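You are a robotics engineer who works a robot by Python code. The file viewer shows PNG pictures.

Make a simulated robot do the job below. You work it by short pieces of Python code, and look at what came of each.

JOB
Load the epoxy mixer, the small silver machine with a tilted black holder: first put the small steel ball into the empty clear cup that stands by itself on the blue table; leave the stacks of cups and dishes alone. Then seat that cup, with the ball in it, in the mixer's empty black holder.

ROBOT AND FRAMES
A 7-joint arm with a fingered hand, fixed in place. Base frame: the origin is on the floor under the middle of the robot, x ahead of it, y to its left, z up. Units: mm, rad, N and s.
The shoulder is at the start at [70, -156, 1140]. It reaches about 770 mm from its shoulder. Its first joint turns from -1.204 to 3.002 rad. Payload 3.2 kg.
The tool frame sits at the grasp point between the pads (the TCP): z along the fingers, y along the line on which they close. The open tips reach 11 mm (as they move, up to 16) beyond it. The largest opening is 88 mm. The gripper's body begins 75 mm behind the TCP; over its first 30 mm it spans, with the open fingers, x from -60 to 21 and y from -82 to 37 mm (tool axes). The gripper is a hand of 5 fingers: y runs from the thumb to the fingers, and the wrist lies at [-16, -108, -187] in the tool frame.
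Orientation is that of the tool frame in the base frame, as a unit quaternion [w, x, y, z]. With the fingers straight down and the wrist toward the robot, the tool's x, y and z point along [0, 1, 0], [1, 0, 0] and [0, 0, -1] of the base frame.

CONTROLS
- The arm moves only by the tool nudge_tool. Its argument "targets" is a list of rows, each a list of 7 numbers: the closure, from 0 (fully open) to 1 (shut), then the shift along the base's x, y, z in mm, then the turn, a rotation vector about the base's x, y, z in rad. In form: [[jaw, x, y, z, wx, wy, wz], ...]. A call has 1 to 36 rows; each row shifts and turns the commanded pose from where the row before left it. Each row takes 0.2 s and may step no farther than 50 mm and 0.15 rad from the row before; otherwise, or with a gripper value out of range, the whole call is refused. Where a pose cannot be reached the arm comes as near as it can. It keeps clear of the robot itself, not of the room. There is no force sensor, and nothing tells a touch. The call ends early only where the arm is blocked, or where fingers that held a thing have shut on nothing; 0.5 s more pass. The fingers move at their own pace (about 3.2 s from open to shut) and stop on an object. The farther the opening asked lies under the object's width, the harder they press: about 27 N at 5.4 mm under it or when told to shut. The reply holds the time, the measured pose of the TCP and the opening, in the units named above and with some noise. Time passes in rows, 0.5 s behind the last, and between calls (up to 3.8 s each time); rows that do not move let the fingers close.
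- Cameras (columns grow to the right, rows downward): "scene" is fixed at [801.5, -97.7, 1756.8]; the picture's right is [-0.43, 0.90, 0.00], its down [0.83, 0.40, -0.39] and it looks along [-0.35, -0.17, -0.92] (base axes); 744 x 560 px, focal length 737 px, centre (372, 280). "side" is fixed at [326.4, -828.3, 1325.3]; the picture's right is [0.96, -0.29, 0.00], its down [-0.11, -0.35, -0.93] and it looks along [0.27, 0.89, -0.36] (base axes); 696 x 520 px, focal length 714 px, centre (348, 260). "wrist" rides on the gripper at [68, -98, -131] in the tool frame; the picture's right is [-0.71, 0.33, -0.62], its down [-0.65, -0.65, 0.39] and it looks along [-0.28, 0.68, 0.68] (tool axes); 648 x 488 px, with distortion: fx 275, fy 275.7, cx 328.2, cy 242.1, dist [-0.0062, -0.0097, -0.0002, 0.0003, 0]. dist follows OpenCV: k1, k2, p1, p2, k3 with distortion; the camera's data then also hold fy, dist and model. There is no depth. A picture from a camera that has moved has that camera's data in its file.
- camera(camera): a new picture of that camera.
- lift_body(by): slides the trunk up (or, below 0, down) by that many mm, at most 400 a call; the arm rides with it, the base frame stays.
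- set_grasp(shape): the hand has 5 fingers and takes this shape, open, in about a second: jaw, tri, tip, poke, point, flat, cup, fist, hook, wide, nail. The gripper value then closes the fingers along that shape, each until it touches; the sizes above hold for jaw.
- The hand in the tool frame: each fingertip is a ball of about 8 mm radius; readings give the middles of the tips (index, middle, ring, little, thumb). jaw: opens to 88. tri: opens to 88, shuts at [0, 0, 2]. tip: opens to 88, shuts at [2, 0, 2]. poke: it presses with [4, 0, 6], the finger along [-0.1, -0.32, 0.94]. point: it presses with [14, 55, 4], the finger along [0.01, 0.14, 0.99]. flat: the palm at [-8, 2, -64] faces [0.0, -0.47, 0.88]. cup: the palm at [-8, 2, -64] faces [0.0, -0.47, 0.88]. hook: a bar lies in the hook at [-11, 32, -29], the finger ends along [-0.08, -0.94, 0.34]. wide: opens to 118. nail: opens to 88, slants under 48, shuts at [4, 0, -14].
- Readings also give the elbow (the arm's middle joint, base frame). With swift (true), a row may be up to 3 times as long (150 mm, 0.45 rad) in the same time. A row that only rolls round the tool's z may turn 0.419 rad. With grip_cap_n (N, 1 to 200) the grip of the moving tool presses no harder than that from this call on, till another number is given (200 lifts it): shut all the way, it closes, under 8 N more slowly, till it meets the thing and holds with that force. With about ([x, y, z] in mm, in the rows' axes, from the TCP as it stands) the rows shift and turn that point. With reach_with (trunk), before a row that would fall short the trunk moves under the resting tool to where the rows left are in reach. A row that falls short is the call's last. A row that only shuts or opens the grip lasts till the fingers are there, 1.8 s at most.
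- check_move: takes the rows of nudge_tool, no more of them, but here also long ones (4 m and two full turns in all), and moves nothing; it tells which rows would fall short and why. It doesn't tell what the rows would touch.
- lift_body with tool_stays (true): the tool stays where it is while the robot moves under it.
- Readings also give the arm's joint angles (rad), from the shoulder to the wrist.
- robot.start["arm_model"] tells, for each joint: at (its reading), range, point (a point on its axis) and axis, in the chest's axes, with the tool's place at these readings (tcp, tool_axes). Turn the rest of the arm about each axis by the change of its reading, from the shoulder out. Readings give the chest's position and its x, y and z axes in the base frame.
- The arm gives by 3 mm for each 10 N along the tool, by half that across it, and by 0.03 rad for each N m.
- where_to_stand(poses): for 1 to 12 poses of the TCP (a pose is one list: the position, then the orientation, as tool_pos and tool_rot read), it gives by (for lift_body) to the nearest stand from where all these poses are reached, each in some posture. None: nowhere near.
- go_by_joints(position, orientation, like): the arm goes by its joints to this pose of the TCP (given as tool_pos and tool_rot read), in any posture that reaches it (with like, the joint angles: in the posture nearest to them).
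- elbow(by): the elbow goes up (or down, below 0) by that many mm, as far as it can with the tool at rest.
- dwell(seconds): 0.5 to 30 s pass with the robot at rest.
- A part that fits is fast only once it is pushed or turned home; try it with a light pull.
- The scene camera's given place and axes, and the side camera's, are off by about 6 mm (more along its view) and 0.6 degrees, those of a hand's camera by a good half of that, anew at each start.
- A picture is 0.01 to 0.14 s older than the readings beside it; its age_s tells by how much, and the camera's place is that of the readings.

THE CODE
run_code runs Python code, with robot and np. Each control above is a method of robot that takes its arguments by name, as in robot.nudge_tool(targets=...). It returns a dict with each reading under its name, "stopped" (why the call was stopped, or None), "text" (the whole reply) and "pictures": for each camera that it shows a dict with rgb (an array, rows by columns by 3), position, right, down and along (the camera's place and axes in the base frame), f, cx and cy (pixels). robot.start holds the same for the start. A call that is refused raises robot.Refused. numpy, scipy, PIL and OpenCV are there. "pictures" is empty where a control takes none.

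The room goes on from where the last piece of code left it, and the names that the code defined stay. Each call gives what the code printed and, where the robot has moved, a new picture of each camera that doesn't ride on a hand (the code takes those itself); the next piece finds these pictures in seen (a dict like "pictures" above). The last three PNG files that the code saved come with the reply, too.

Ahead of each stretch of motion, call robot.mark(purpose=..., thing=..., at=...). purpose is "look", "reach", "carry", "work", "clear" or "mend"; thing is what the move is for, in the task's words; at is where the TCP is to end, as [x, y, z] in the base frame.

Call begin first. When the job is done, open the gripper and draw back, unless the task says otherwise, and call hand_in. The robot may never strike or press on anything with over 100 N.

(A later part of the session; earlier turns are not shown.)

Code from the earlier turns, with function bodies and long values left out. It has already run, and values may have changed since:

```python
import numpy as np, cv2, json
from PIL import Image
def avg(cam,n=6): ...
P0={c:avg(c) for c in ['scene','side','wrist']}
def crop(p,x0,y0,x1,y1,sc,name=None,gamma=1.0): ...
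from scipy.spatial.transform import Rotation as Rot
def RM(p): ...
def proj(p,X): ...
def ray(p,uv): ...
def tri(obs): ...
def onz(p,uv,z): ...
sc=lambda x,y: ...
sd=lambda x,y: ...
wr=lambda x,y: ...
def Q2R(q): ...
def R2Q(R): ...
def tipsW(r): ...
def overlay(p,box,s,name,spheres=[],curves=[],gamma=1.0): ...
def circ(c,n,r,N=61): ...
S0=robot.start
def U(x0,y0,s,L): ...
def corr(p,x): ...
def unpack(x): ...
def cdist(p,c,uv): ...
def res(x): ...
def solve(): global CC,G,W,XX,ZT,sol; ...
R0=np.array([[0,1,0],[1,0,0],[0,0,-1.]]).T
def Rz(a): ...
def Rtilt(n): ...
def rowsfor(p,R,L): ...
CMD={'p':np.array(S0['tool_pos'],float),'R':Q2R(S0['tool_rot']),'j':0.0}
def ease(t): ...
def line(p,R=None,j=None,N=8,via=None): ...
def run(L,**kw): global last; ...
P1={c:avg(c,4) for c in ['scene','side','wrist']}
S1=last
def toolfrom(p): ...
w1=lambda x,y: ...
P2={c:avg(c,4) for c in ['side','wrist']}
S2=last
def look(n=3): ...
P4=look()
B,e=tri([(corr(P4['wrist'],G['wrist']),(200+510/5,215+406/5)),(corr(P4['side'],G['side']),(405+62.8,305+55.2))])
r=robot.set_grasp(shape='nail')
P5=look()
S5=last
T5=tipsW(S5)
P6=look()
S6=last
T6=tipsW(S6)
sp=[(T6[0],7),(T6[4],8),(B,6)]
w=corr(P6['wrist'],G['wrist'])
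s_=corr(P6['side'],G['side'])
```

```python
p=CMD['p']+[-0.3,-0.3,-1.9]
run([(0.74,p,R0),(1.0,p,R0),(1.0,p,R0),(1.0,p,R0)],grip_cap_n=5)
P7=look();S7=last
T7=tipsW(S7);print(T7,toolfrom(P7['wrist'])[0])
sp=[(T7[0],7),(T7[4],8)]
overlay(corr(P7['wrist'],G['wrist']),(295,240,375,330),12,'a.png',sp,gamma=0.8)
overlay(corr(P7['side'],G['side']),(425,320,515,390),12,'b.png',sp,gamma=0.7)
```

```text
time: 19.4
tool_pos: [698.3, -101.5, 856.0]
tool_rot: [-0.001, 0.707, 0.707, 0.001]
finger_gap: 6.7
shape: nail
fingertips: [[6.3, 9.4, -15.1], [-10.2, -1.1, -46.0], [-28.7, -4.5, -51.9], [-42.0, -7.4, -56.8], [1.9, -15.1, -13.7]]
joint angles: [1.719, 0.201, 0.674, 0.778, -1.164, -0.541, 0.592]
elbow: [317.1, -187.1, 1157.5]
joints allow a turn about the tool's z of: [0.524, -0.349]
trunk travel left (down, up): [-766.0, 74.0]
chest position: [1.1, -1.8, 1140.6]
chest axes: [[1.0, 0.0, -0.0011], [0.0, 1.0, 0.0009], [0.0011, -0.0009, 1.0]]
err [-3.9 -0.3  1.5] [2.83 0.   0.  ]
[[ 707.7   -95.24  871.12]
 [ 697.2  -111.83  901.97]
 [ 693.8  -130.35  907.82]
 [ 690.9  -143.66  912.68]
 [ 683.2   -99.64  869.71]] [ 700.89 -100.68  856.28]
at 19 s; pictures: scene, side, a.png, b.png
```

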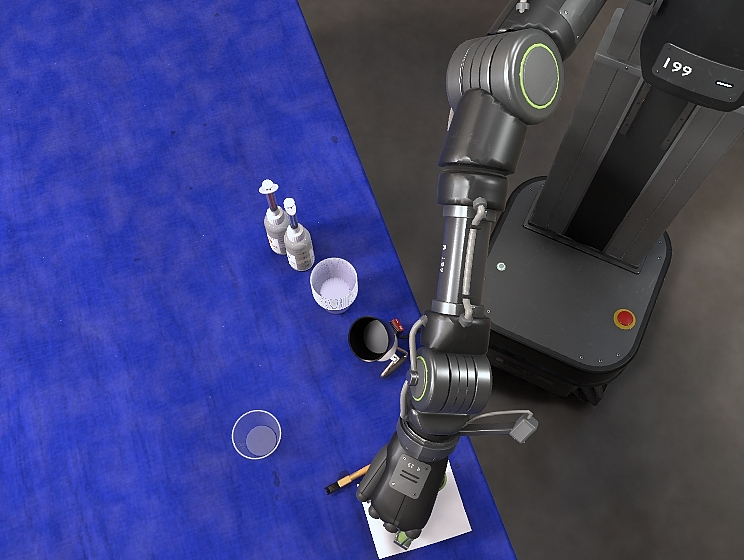

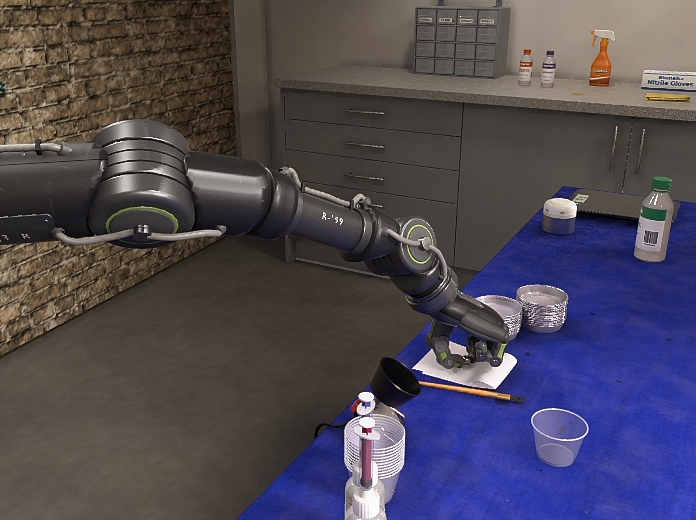

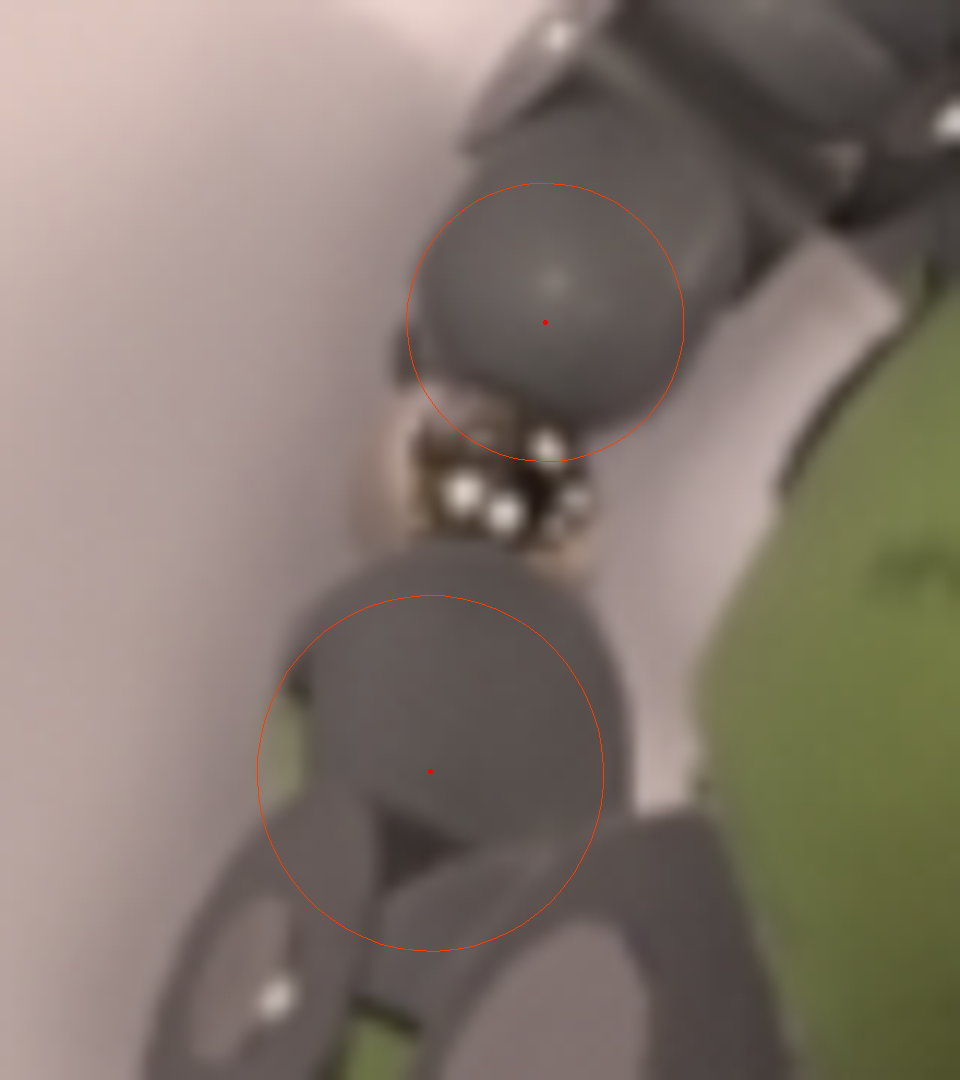

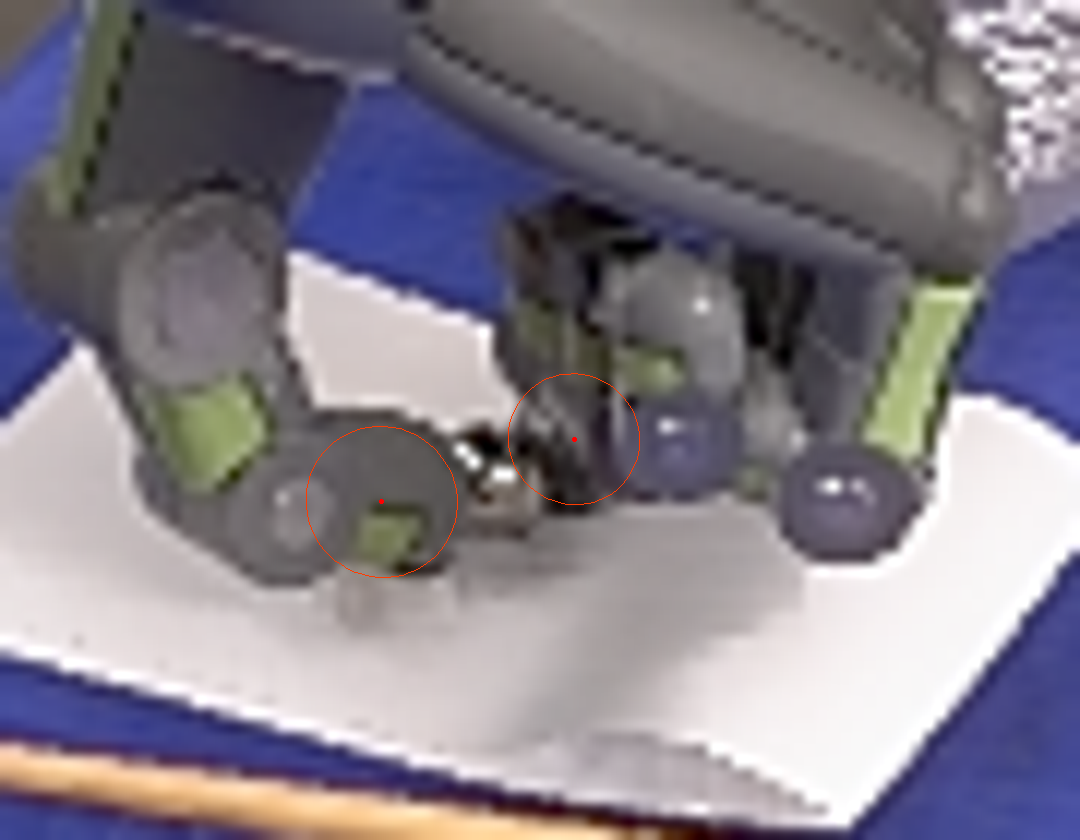

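```python
robot.mark(purpose='carry',thing='small steel ball',at=[707,-299,895])
p=CMD['p']
run([(1.0,p+[0,0,d],R0) for d in [3,9,17,25,30]])
P8=look();S8=last
crop(P8['wrist'],200,215,400,415,5,'a.png',0.8)
crop(P8['side'],405,305,525,395,10,'b.png',0.8)
```

```text
time: 20.8
tool_pos: [699.3, -101.4, 884.0]
tool_rot: [-0.001, 0.707, 0.707, 0.001]
finger_gap: 0.3
shape: nail
fingertips: [[6.0, 6.3, -15.6], [-9.7, -0.8, -40.6], [-28.6, -5.0, -47.9], [-42.3, -6.8, -52.9], [2.5, -9.2, -13.7]]
joint angles: [1.798, 0.22, 0.672, 0.834, -1.148, -0.579, 0.588]
elbow: [317.3, -193.8, 1171.8]
joints allow a turn about the tool's z of: [0.698, -0.524]
trunk travel left (down, up): [-766.0, 74.0]
chest position: [1.2, -1.9, 1140.6]
chest axes: [[1.0, 0.0, -0.0013], [0.0, 1.0, 0.0009], [0.0013, -0.0009, 1.0]]
stopped in row 5: the held thing left the tool; the commanded pose is now the measured one
err [-2.9 -0.2 -0.5] [2.83 0.   0.  ]
at 21 s; pictures: scene, side, a.png, b.png
```

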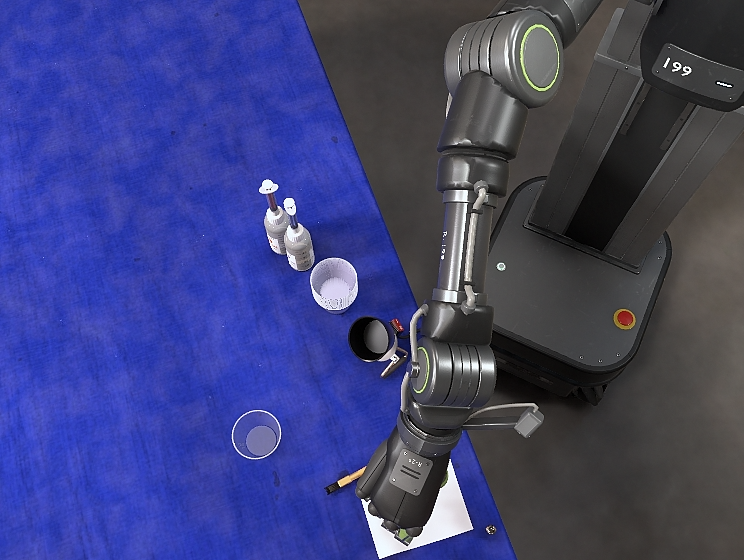

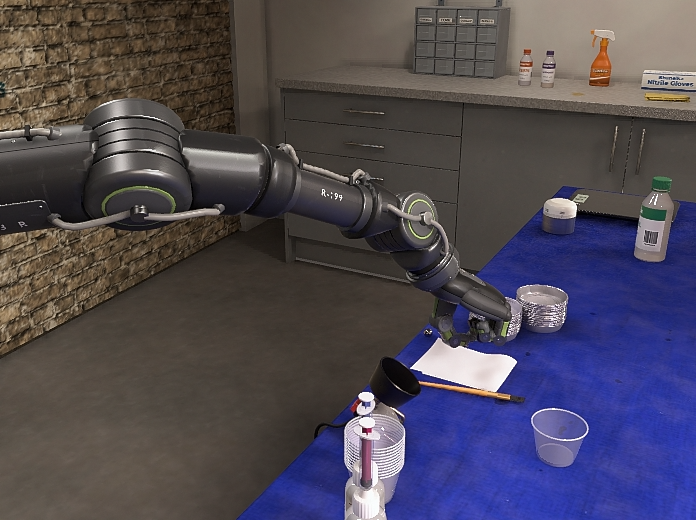

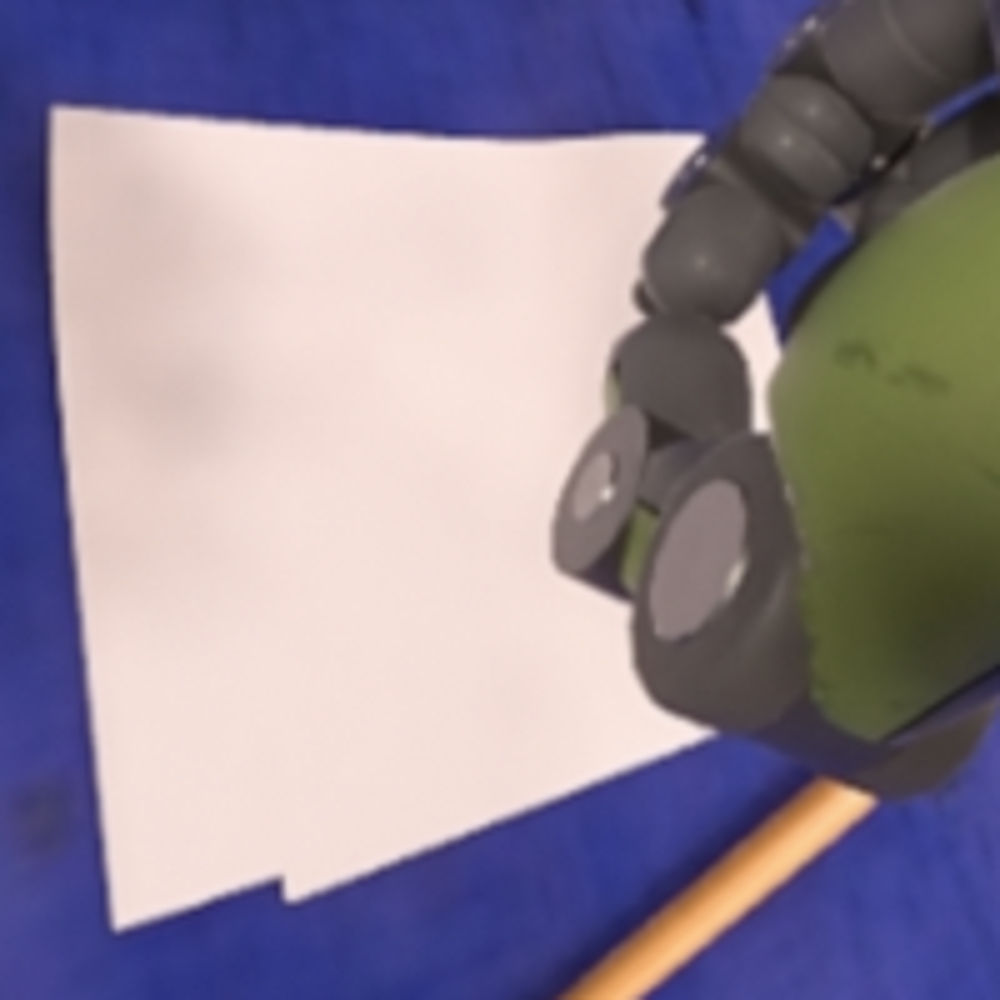

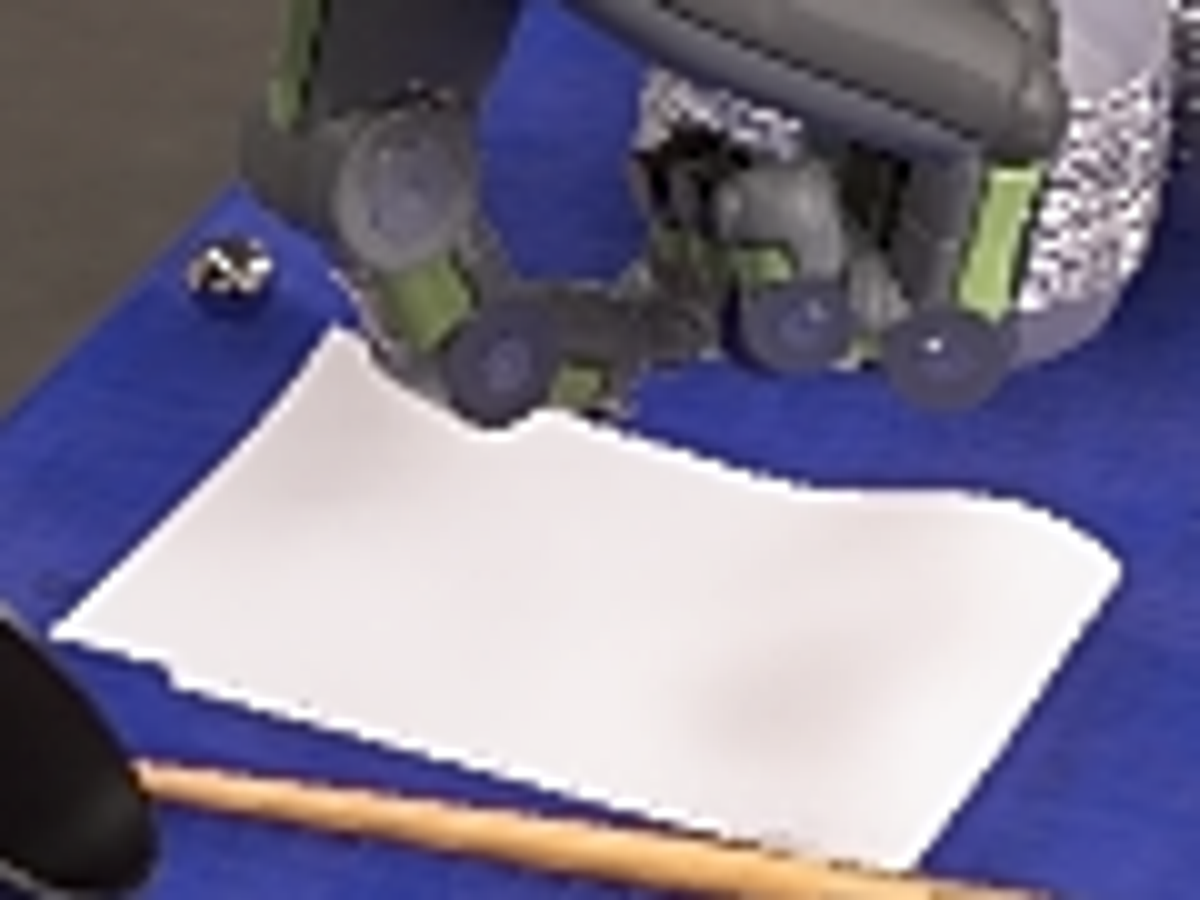

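```python
P9={c:avg(c,2) for c in ['scene','side','wrist']}
im=Image.new('RGB',(1500,500))
for i,q in enumerate([P8['side'],seen['side'],P9['side']]): im.paste(crop(q,403,308,453,358,10),(500*i,0))
im.save('a.png')
crop(P9['wrist'],0,0,648,488,2,'b.png',0.8)
crop(P9['scene'],430,470,530,560,10,'c.png',0.8)
```

```text
at 21 s; pictures: a.png, b.png, c.png
```

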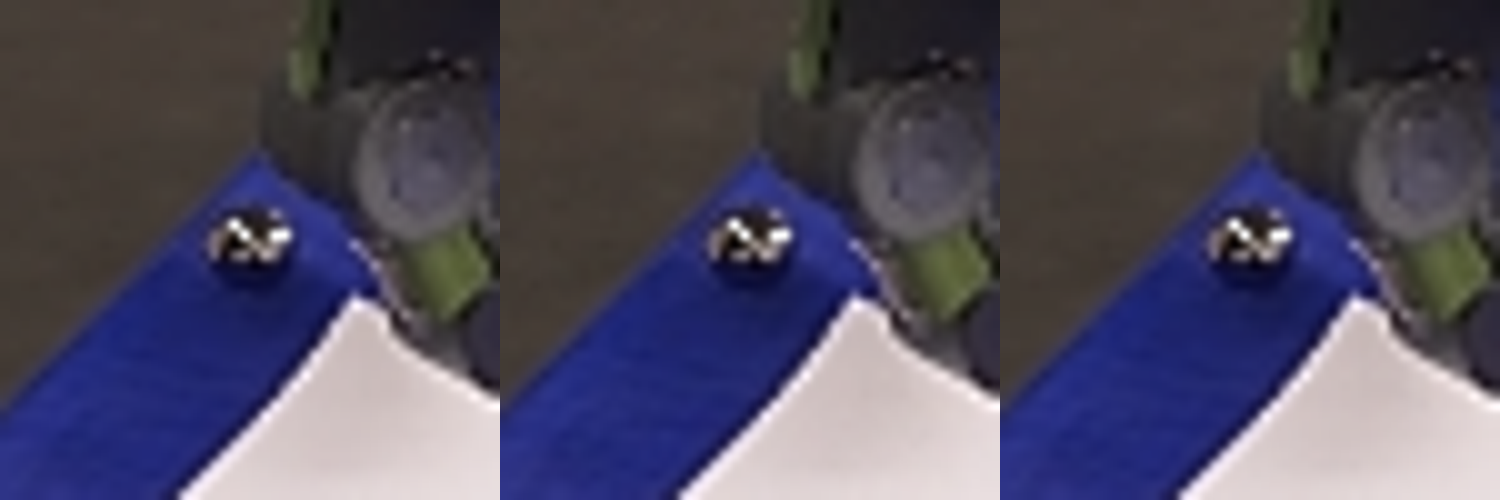

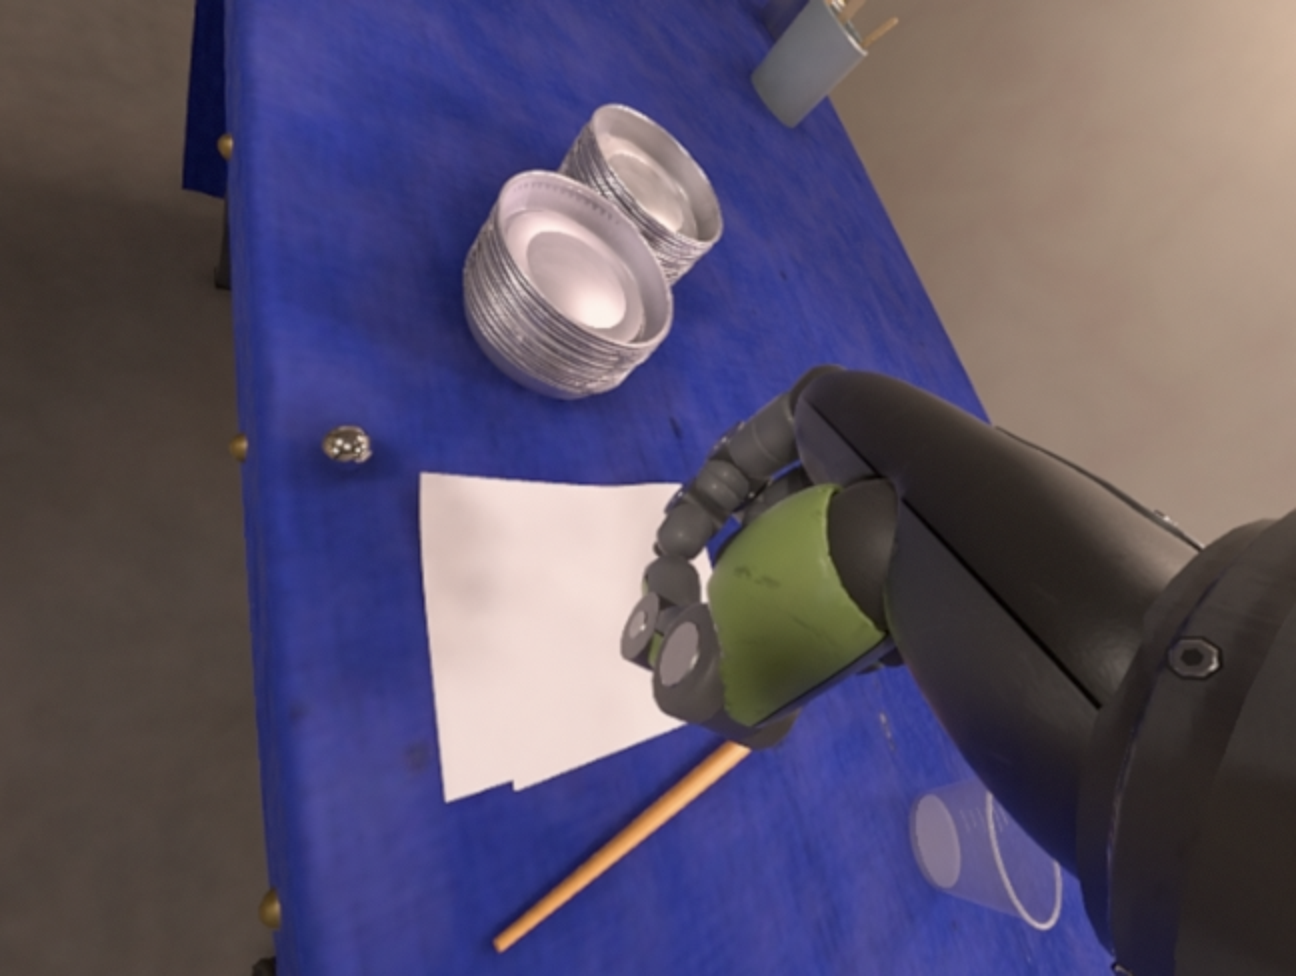

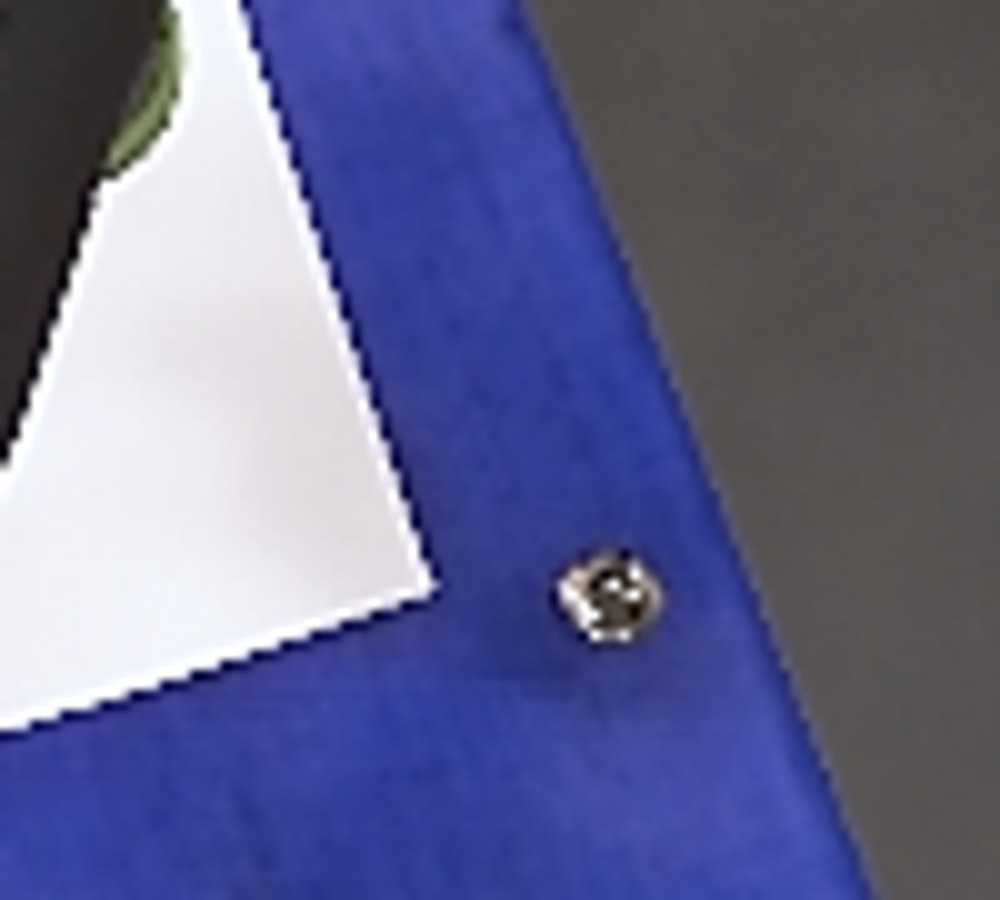

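```python
print({c:P9[c]['age_s'] for c in P9},{c:P8[c]['age_s'] for c in P8},{c:seen[c]['age_s'] for c in seen})
Wc={c:corr(P9[c],G[c]) for c in P9}
ob={'scene':(491.0,529.8),'side':(428.1,332.6),'wrist':(173.2,222.5)}
B,e=tri([(Wc[c],ob[c]) for c in ob]);print(B,e)
E=[onz(Wc['scene'],uv,860) for uv in [(482.2,470),(518,560),(300,0)]];print(E)
d=E[1]-E[0];d/=np.linalg.norm(d);print(d,np.cross(d,B-E[0])[2])
im=Image.new('RGB',(1600,800))
for i in range(8):
    q=robot.camera(camera='wrist')['pictures']['wrist'];print(q['age_s'],end=' ')
    im.paste(crop(q,153,202,193,242,10,gamma=0.7),(400*(i%4),400*(i//4)))
im.save('a.png')
a=P9['wrist']['rgb'][225:410,200:370].mean(2)
Image.fromarray(np.clip((a-185)*5,0,255).astype(np.uint8)).resize((170*6,185*6),Image.BICUBIC).save('b.png')
```

```text
{'scene': 0.034, 'side': 0.045, 'wrist': 0.035} {'side': 0.045, 'wrist': 0.035} {'scene': 0.034, 'side': 0.045}
[681.16  -8.24 867.06] [array([-0.2,  0.2]), array([-0.1, -0.1]), array([-0.2,  0.3])]
[array([622.05, -42.78, 860.  ]), array([696.58,  32.63, 860.  ]), array([  79.77, -581.39,  860.  ])]
[0.7  0.71 0.  ] -17.757365925393994
0.035 0.035 0.035 0.035 0.035 0.035 0.035 0.035
at 21 s; pictures: a.png, b.png
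```

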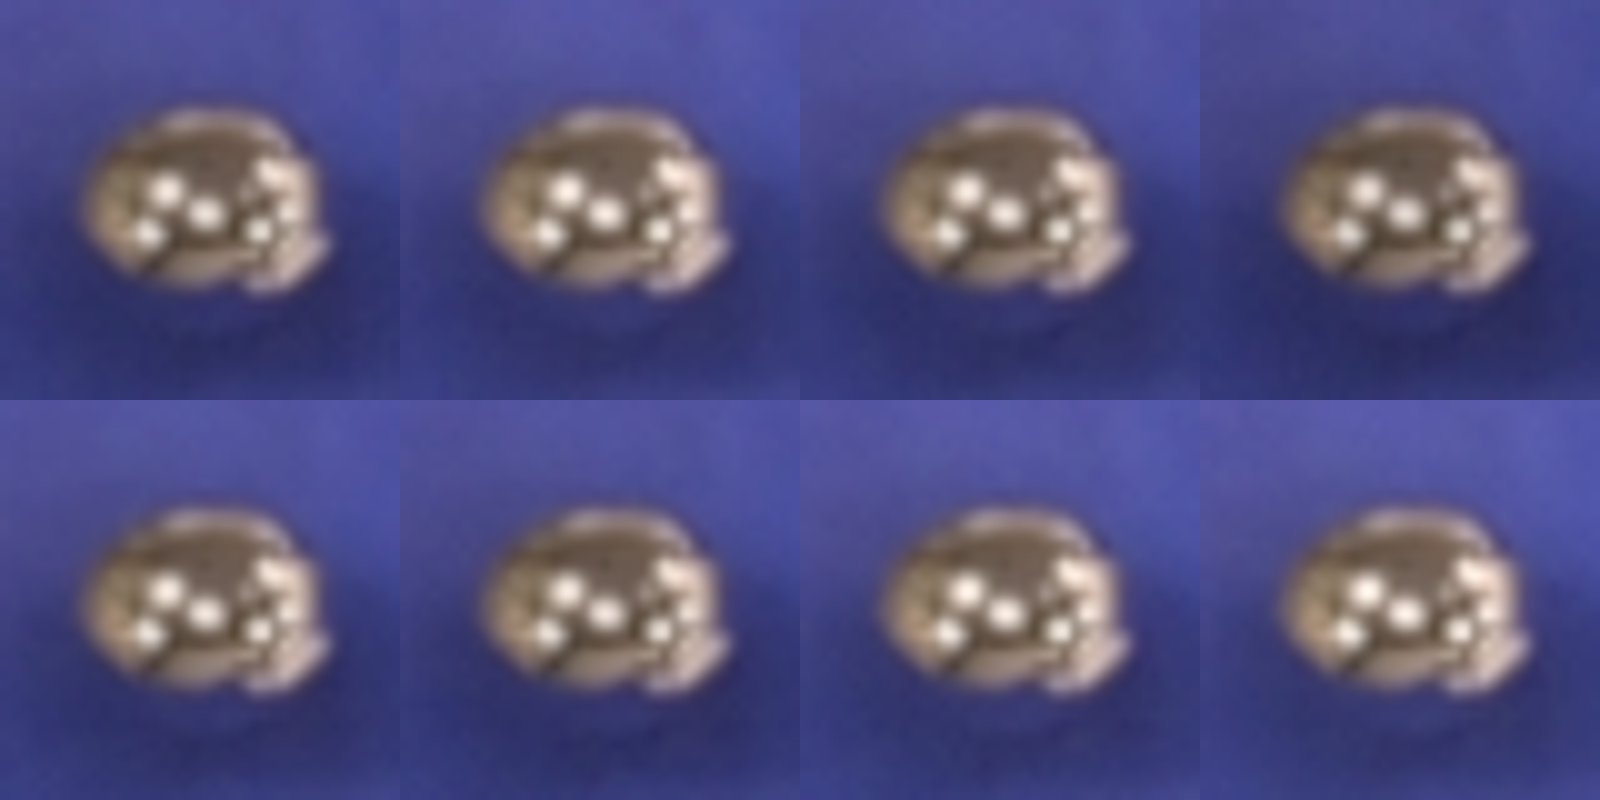

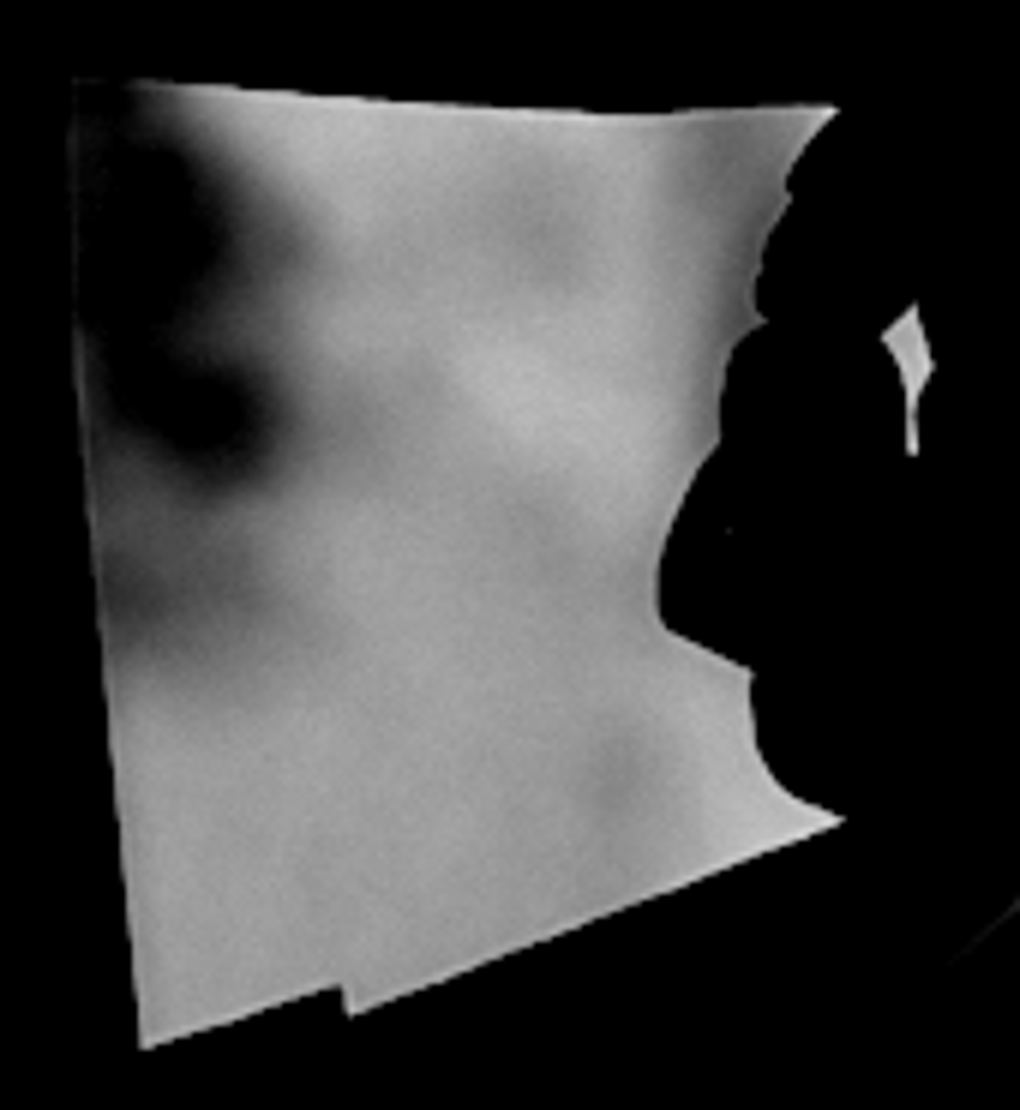

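```python
CMD['p']=np.array(S8['tool_pos'],float);CMD['R']=R0
Rb=Rot.from_rotvec(np.radians([-5.5,2.5,0])).as_matrix()@R0
robot.mark(purpose='mend',thing='small steel ball',at=[679,-8,872])
run(line([680,-9,918],Rb,0.8,N=7,via=[[685,-70,915]]))
r=robot.set_grasp(shape='tri');print(r['text']);CMD['j']=0.0;S10=r
P10={c:avg(c,3) for c in ['side','wrist']}
print(toolfrom(P10['wrist'])[0])
overlay(corr(P10['wrist'],G['wrist']),(180,130,440,390),4,'a.png',[(B,6.35)],gamma=0.7)
overlay(corr(P10['side'],G['side']),(380,260,520,360),8,'b.png',[(B,6.35)],gamma=0.7)
```

```text
time: 22.7
tool_pos: [681.5, -8.0, 919.7]
tool_rot: [0.015, 0.707, 0.706, -0.047]
finger_gap: 17.6
shape: nail
fingertips: [[6.0, 16.9, -13.5], [-10.5, -0.5, -40.0], [-27.4, -4.6, -47.8], [-42.3, -6.8, -53.3], [2.0, -17.4, -14.0]]
joint angles: [1.868, -0.042, 0.635, 0.77, -1.124, -0.778, 0.735]
elbow: [312.3, -130.9, 1188.4]
joints allow a turn about the tool's z of: [0.349, -0.698]
trunk travel left (down, up): [-766.0, 74.0]
chest position: [1.2, -1.5, 1140.6]
chest axes: [[1.0, 0.0, -0.0012], [0.0, 1.0, 0.0006], [0.0012, -0.0006, 1.0]]
err [1.5 1.  1.7] [ 8.27  1.55 -1.67]
time: 23.6
tool_pos: [681.7, -8.1, 919.6]
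tool_rot: [0.015, 0.707, 0.706, -0.047]
finger_gap: 82.2
shape: tri
fingertips: [[8.6, 46.9, 0.2], [-9.3, 43.7, 3.4], [-27.4, -4.6, -47.8], [-42.3, -6.8, -53.3], [0.2, -49.6, 2.5]]
joint angles: [1.868, -0.04, 0.635, 0.771, -1.124, -0.777, 0.735]
elbow: [312.3, -130.9, 1188.4]
trunk travel left (down, up): [-766.0, 74.0]
chest position: [0.9, -0.6, 1139.2]
chest axes: [[1.0, 0.0, -0.0013], [0.0, 1.0, 0.0006], [0.0013, -0.0006, 1.0]]
[680.28  -7.06 919.27]
at 24 s; pictures: scene, side, a.png, b.png
```

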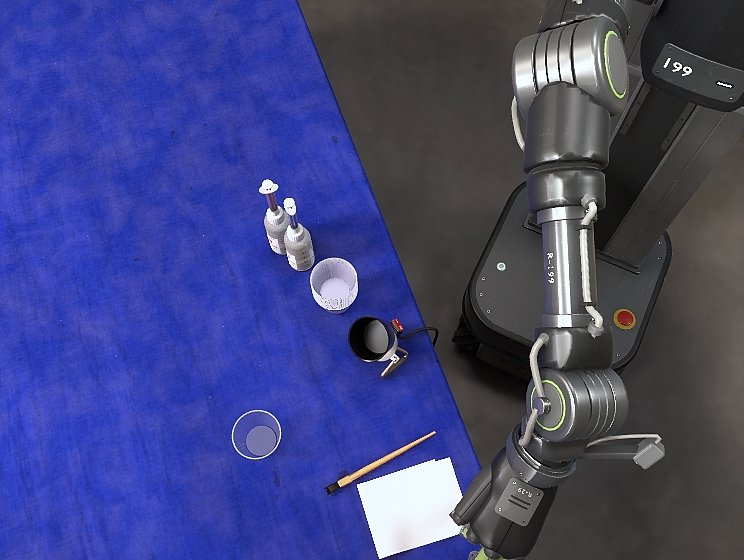

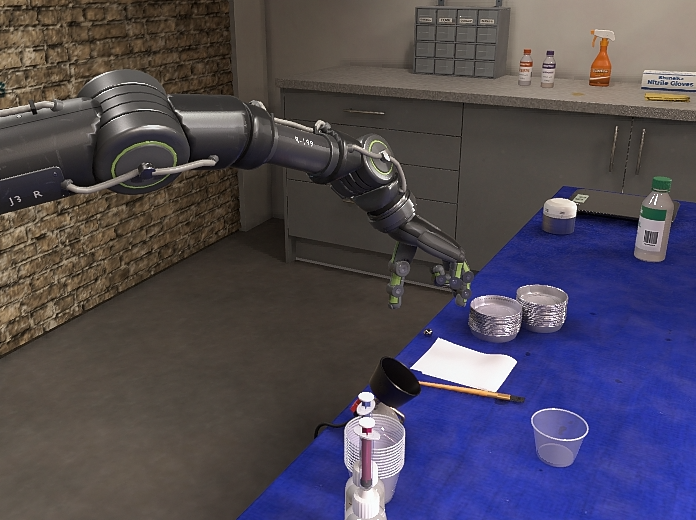

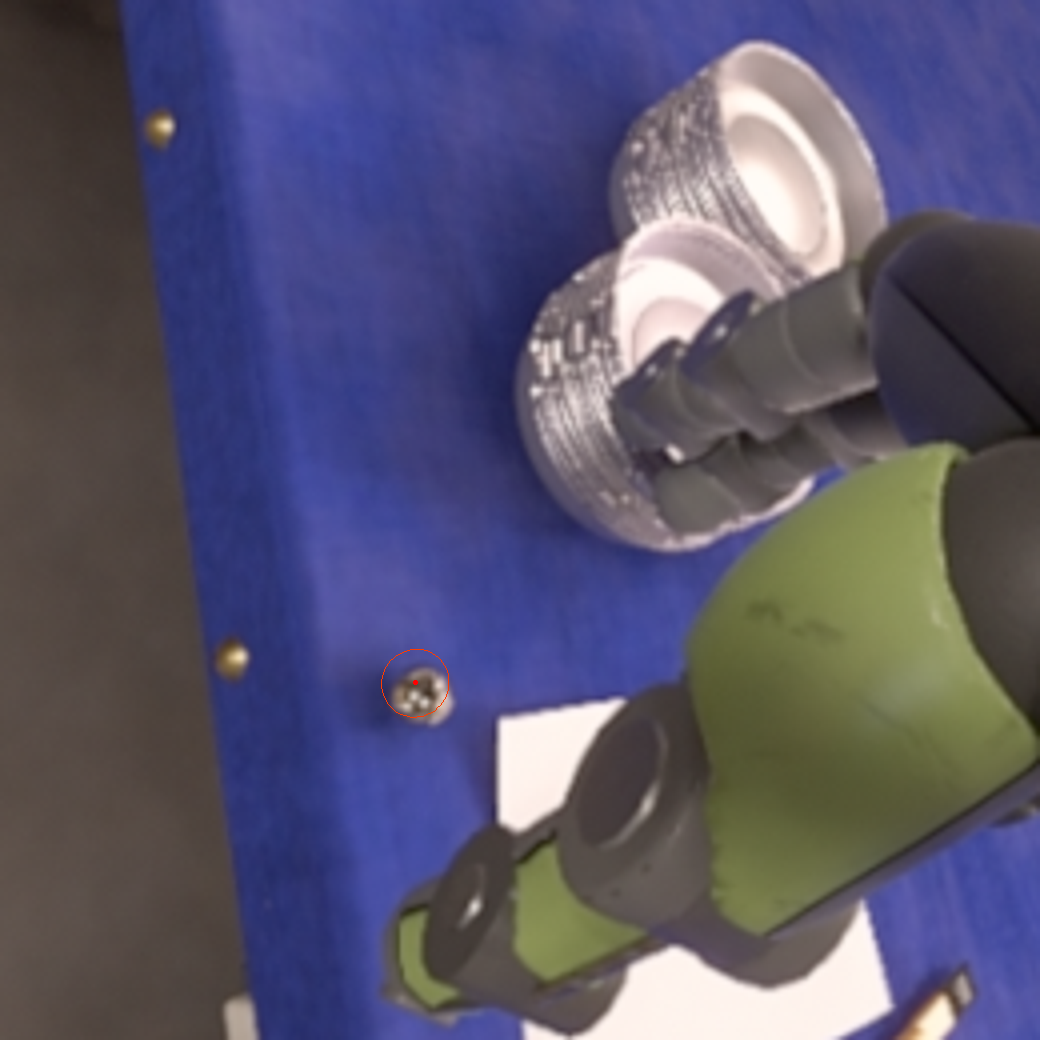

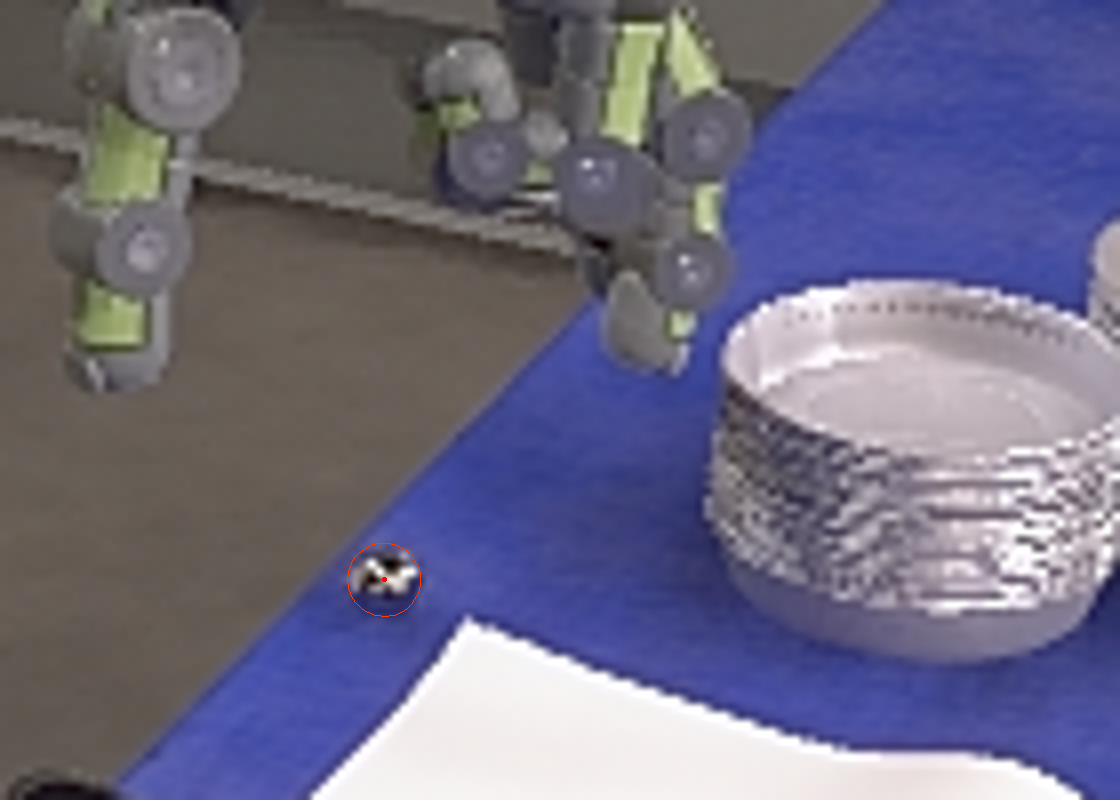

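```python
cs=[];Ms=[]
for P,S in [(P0,S0),(P1,S1),(P2,S2),(P5,S5),(P6,S6),(P7,S7),(P8,S8),(P10,S10)]:
    w=corr(P['wrist'],G['wrist']);R=Q2R(S['tool_rot']);cs.append(R.T@(w['position']-np.array(S['tool_pos'])));Ms.append(RM(w)@R)
    print(cs[-1],1000*Rot.from_matrix(Ms[-1]@Ms[0].T).as_rotvec())
WT={k:v for k,v in P0['wrist'].items() if k!='rgb'};WT['position']=np.mean(cs,0);WT['right'],WT['down'],WT['along']=np.mean(Ms,0)
FT=[(S0,0,U(250,170,5,[(462,300)])[0]),(S0,1,U(250,170,5,[(535,385)])[0]),(S1,0,w1(848,145)),(S1,1,w1(960,248)),(S2,0,U(280,235,9,[(402,246)])[0]),(S2,1,U(280,235,9,[(565,392)])[0]),(S2,4,U(280,235,9,[(300,735)])[0]),
(S5,0,U(280,235,9,[(601,200)])[0]),(S5,4,U(280,235,9,[(447,657)])[0]),(S6,0,U(295,240,12,[(620,192)])[0]),(S6,4,U(295,240,12,[(410,812)])[0]),(S7,0,U(295,240,12,[(555,295)])[0]),(S7,4,U(295,240,12,[(458,715)])[0])]
for S,i,uv in FT: print(i,proj(WT,S['fingertips'][i])[0]-uv)
def wcam(P,S):
    R=Q2R(S['tool_rot']);q=dict(WT);q['rgb']=P['wrist']['rgb'];q['position']=np.array(S['tool_pos'])+R@WT['position'];q['right'],q['down'],q['along']=RM(WT)@R.T;return q
print(onz(wcam(P10,S10),(180+421/4,130+696/4),867), onz(wcam(P8,S8),ob['wrist'],867))
```

```text
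[  66.24  -99.47 -129.33] [0. 0. 0.]
[  67.64  -98.17 -130.23] [ 0.23  0.6  -2.68]
[  66.86  -98.63 -130.25] [-0.92  0.8   1.76]
[  66.84  -97.87 -129.53] [1.52 1.77 1.05]
[  65.54  -98.14 -129.15] [ 0.1  -0.97 -0.13]
[  67.34  -96.67 -129.63] [ 1.9  -0.51  0.87]
[  67.54  -97.47 -131.63] [ 1.87  1.39 -0.88]
[  67.56 -100.89 -128.89] [ 0.6  -1.78 -0.88]
0 [-0.44  0.86]
1 [0.49 0.72]
0 [ 0.62 -1.19]
1 [-0.31 -0.68]
0 [ 0.41 -0.46]
1 [-0.7  -0.38]
4 [0.62 1.92]
0 [-0.72 -0.56]
4 [0.26 1.63]
0 [1.07 1.47]
4 [0.13 3.06]
0 [-0.41  0.25]
4 [-1.77  2.21]
[682.53 -11.22 867.  ] [679.76  -9.14 867.  ]
at 24 s; pictures: none, as the robot has not moved
```

```python
L=line([678.6,-11.3,872.8],Rb,0.77,N=14)
L=[(min(0.77,0.07*(i+1)),q,Q) for i,(j,q,Q) in enumerate(L)]
run(L,grip_cap_n=10)
P11=look();S11=last
T=tipsW(S11);print(T,toolfrom(P11['wrist'])[0])
def show(P,S,Bs=None,wb=(280,235,390,345),sb=(392,295,472,355)):
    T=tipsW(S);sp=[(T[0],7),(T[1],7.3),(T[4],8)]+([(Bs,6.35)] if Bs is not None else [])
    overlay(wcam(P,S),wb,9,'a.png',sp,gamma=0.55)
    overlay(corr(P['side'],G['side']),sb,14,'b.png',sp,gamma=0.55)
show(P11,S11,B)
```

```text
time: 27.1
tool_pos: [678.2, -10.3, 873.4]
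tool_rot: [0.015, 0.707, 0.706, -0.047]
finger_gap: 21.8
shape: tri
fingertips: [[10.2, 17.3, 2.5], [-8.7, 17.4, 3.4], [-27.4, -4.6, -47.8], [-42.3, -6.8, -53.3], [0.8, -17.5, 2.1]]
joint angles: [1.785, -0.058, 0.578, 0.756, -1.143, -0.696, 0.782]
elbow: [317.1, -129.0, 1167.2]
joints allow a turn about the tool's z of: [0.349, -0.524]
trunk travel left (down, up): [-766.0, 74.0]
chest position: [0.9, -0.6, 1139.2]
chest axes: [[1.0, 0.0, -0.0013], [0.0, 1.0, 0.0005], [0.0013, -0.0005, 1.0]]
err [-0.4  1.   0.6] [ 8.27  1.55 -1.67]
[[695.36  -0.42 869.24]
 [695.43 -19.32 869.99]
 [675.78 -33.4  923.57]
 [673.84 -47.75 930.45]
 [660.62  -9.63 872.03]] [679.76 -10.71 874.16]
at 27 s; pictures: scene, side, a.png, b.png
```

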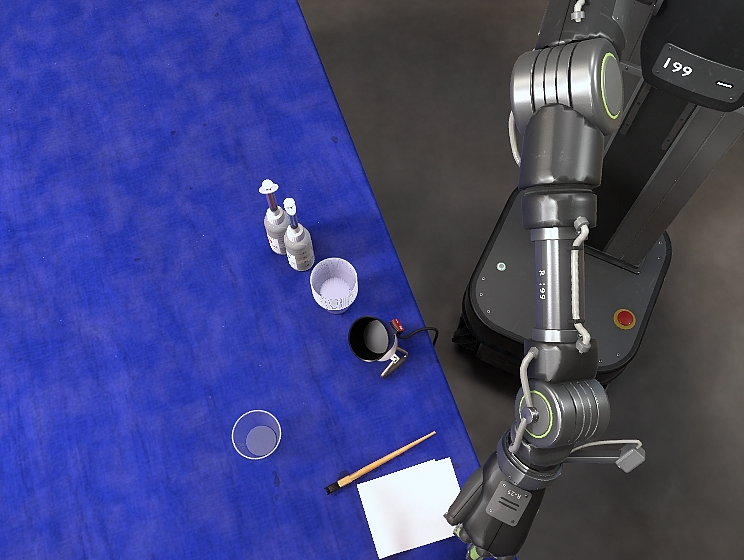

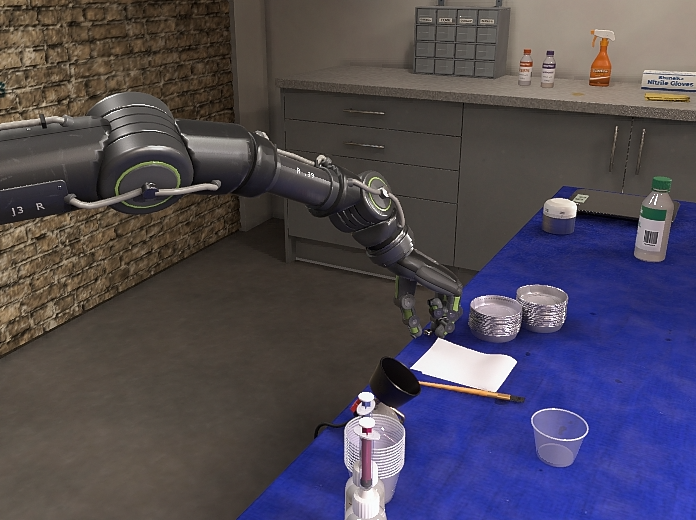

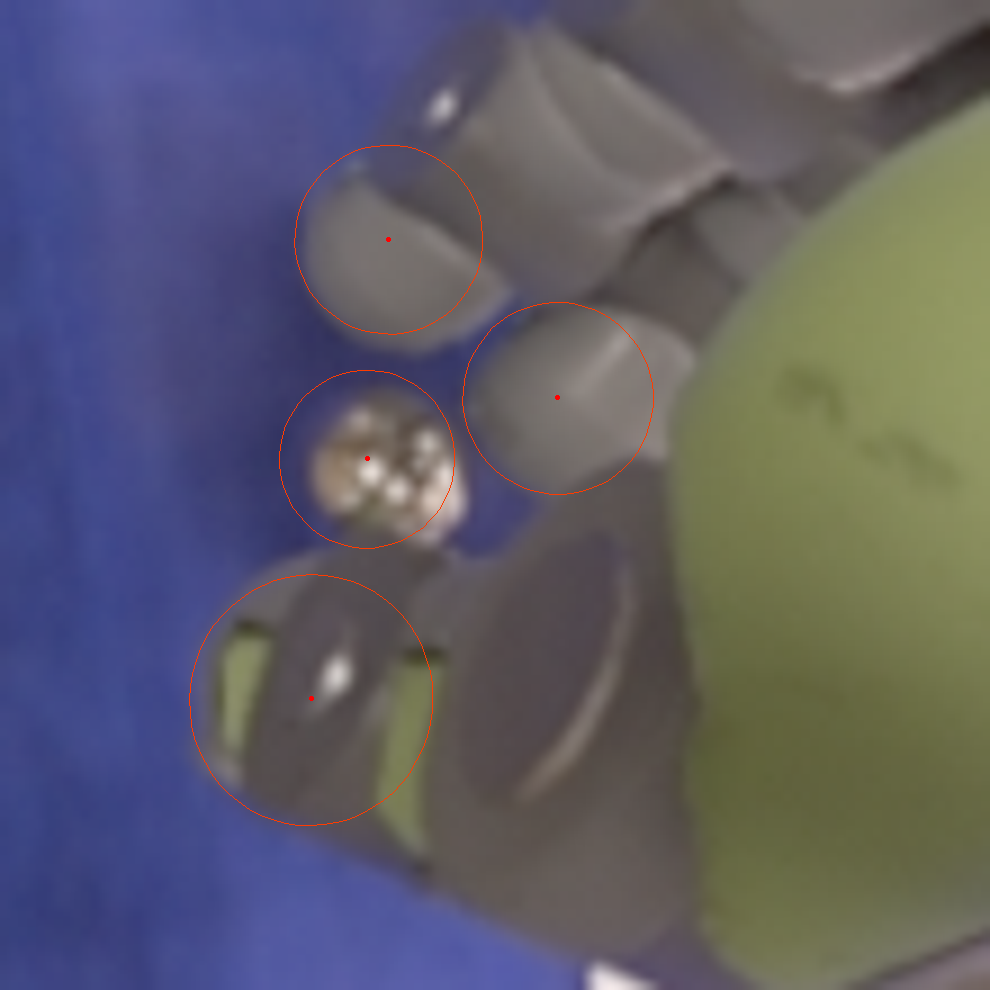

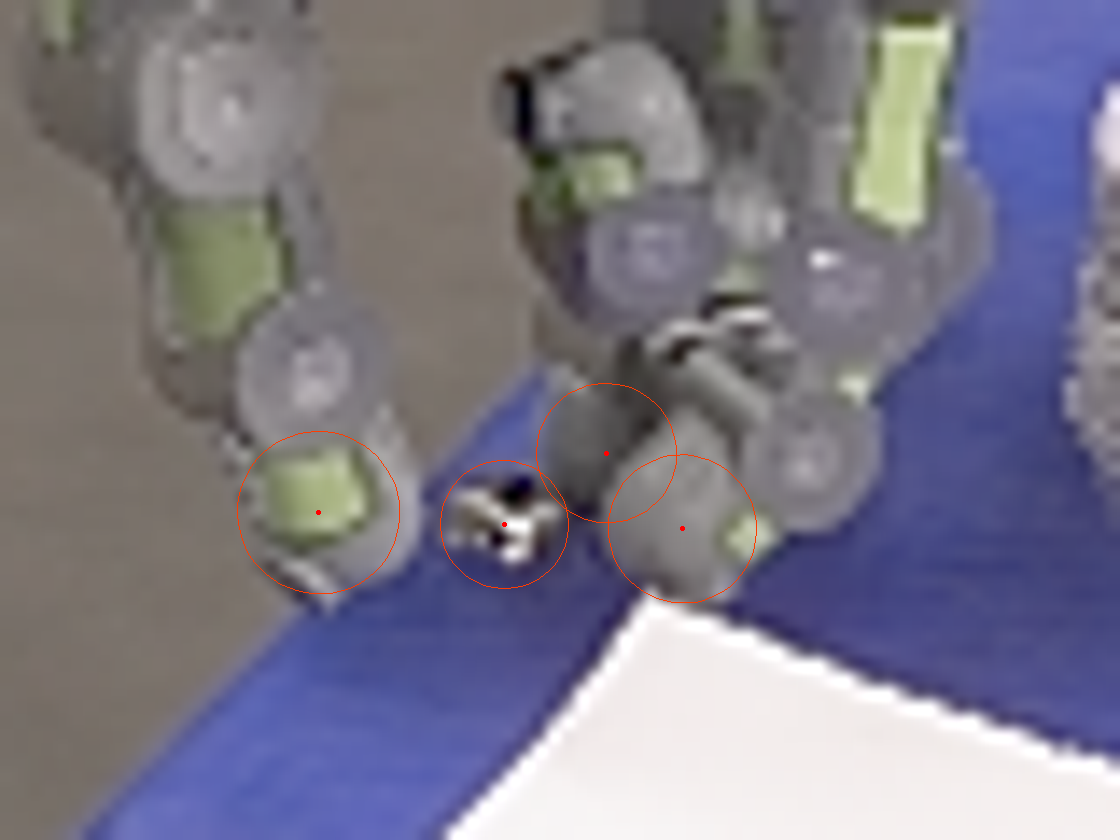

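```python
def rel(P,S,D,wb=(280,235),sb=(392,295)):
    w=wcam(P,S);s_=corr(P['side'],G['side']);o={}
    for k,(a,b) in D.items():
        X,e=tri([(w,U(*wb,9,[a])[0]),(s_,U(*sb,14,[b])[0])]);o[k]=X;print(k,X,Q2R(S['tool_rot']).T@(X-S['tool_pos']),e)
    return o
o=rel(P11,S11,{'index':((398,257),(605,445)),'middle':((565,400),(680,522)),'thumb':((318,678),(338,505)),'ball':((380,473),(503,526))})
crop(P11['wrist'],295,245,365,335,12,'a.png',0.6)
```

```text
index [694.4   -1.31 870.38] [ 9.21 16.29  1.48] [array([ 0.5, -0.5]), array([-0.2,  0.2])]
middle [695.09 -19.43 870.85] [-8.88 17.02  2.57] [array([ 0., -0.]), array([-0.,  0.])]
thumb [662.4   -9.4  872.27] [  1.   -15.74   1.76] [array([ 0.5, -0.5]), array([-0.2,  0.2])]
ball [680.57  -9.39 867.6 ] [1.41 2.62 5.58] [array([-0.1,  0.1]), array([ 0., -0.])]
at 27 s; pictures: a.png
```

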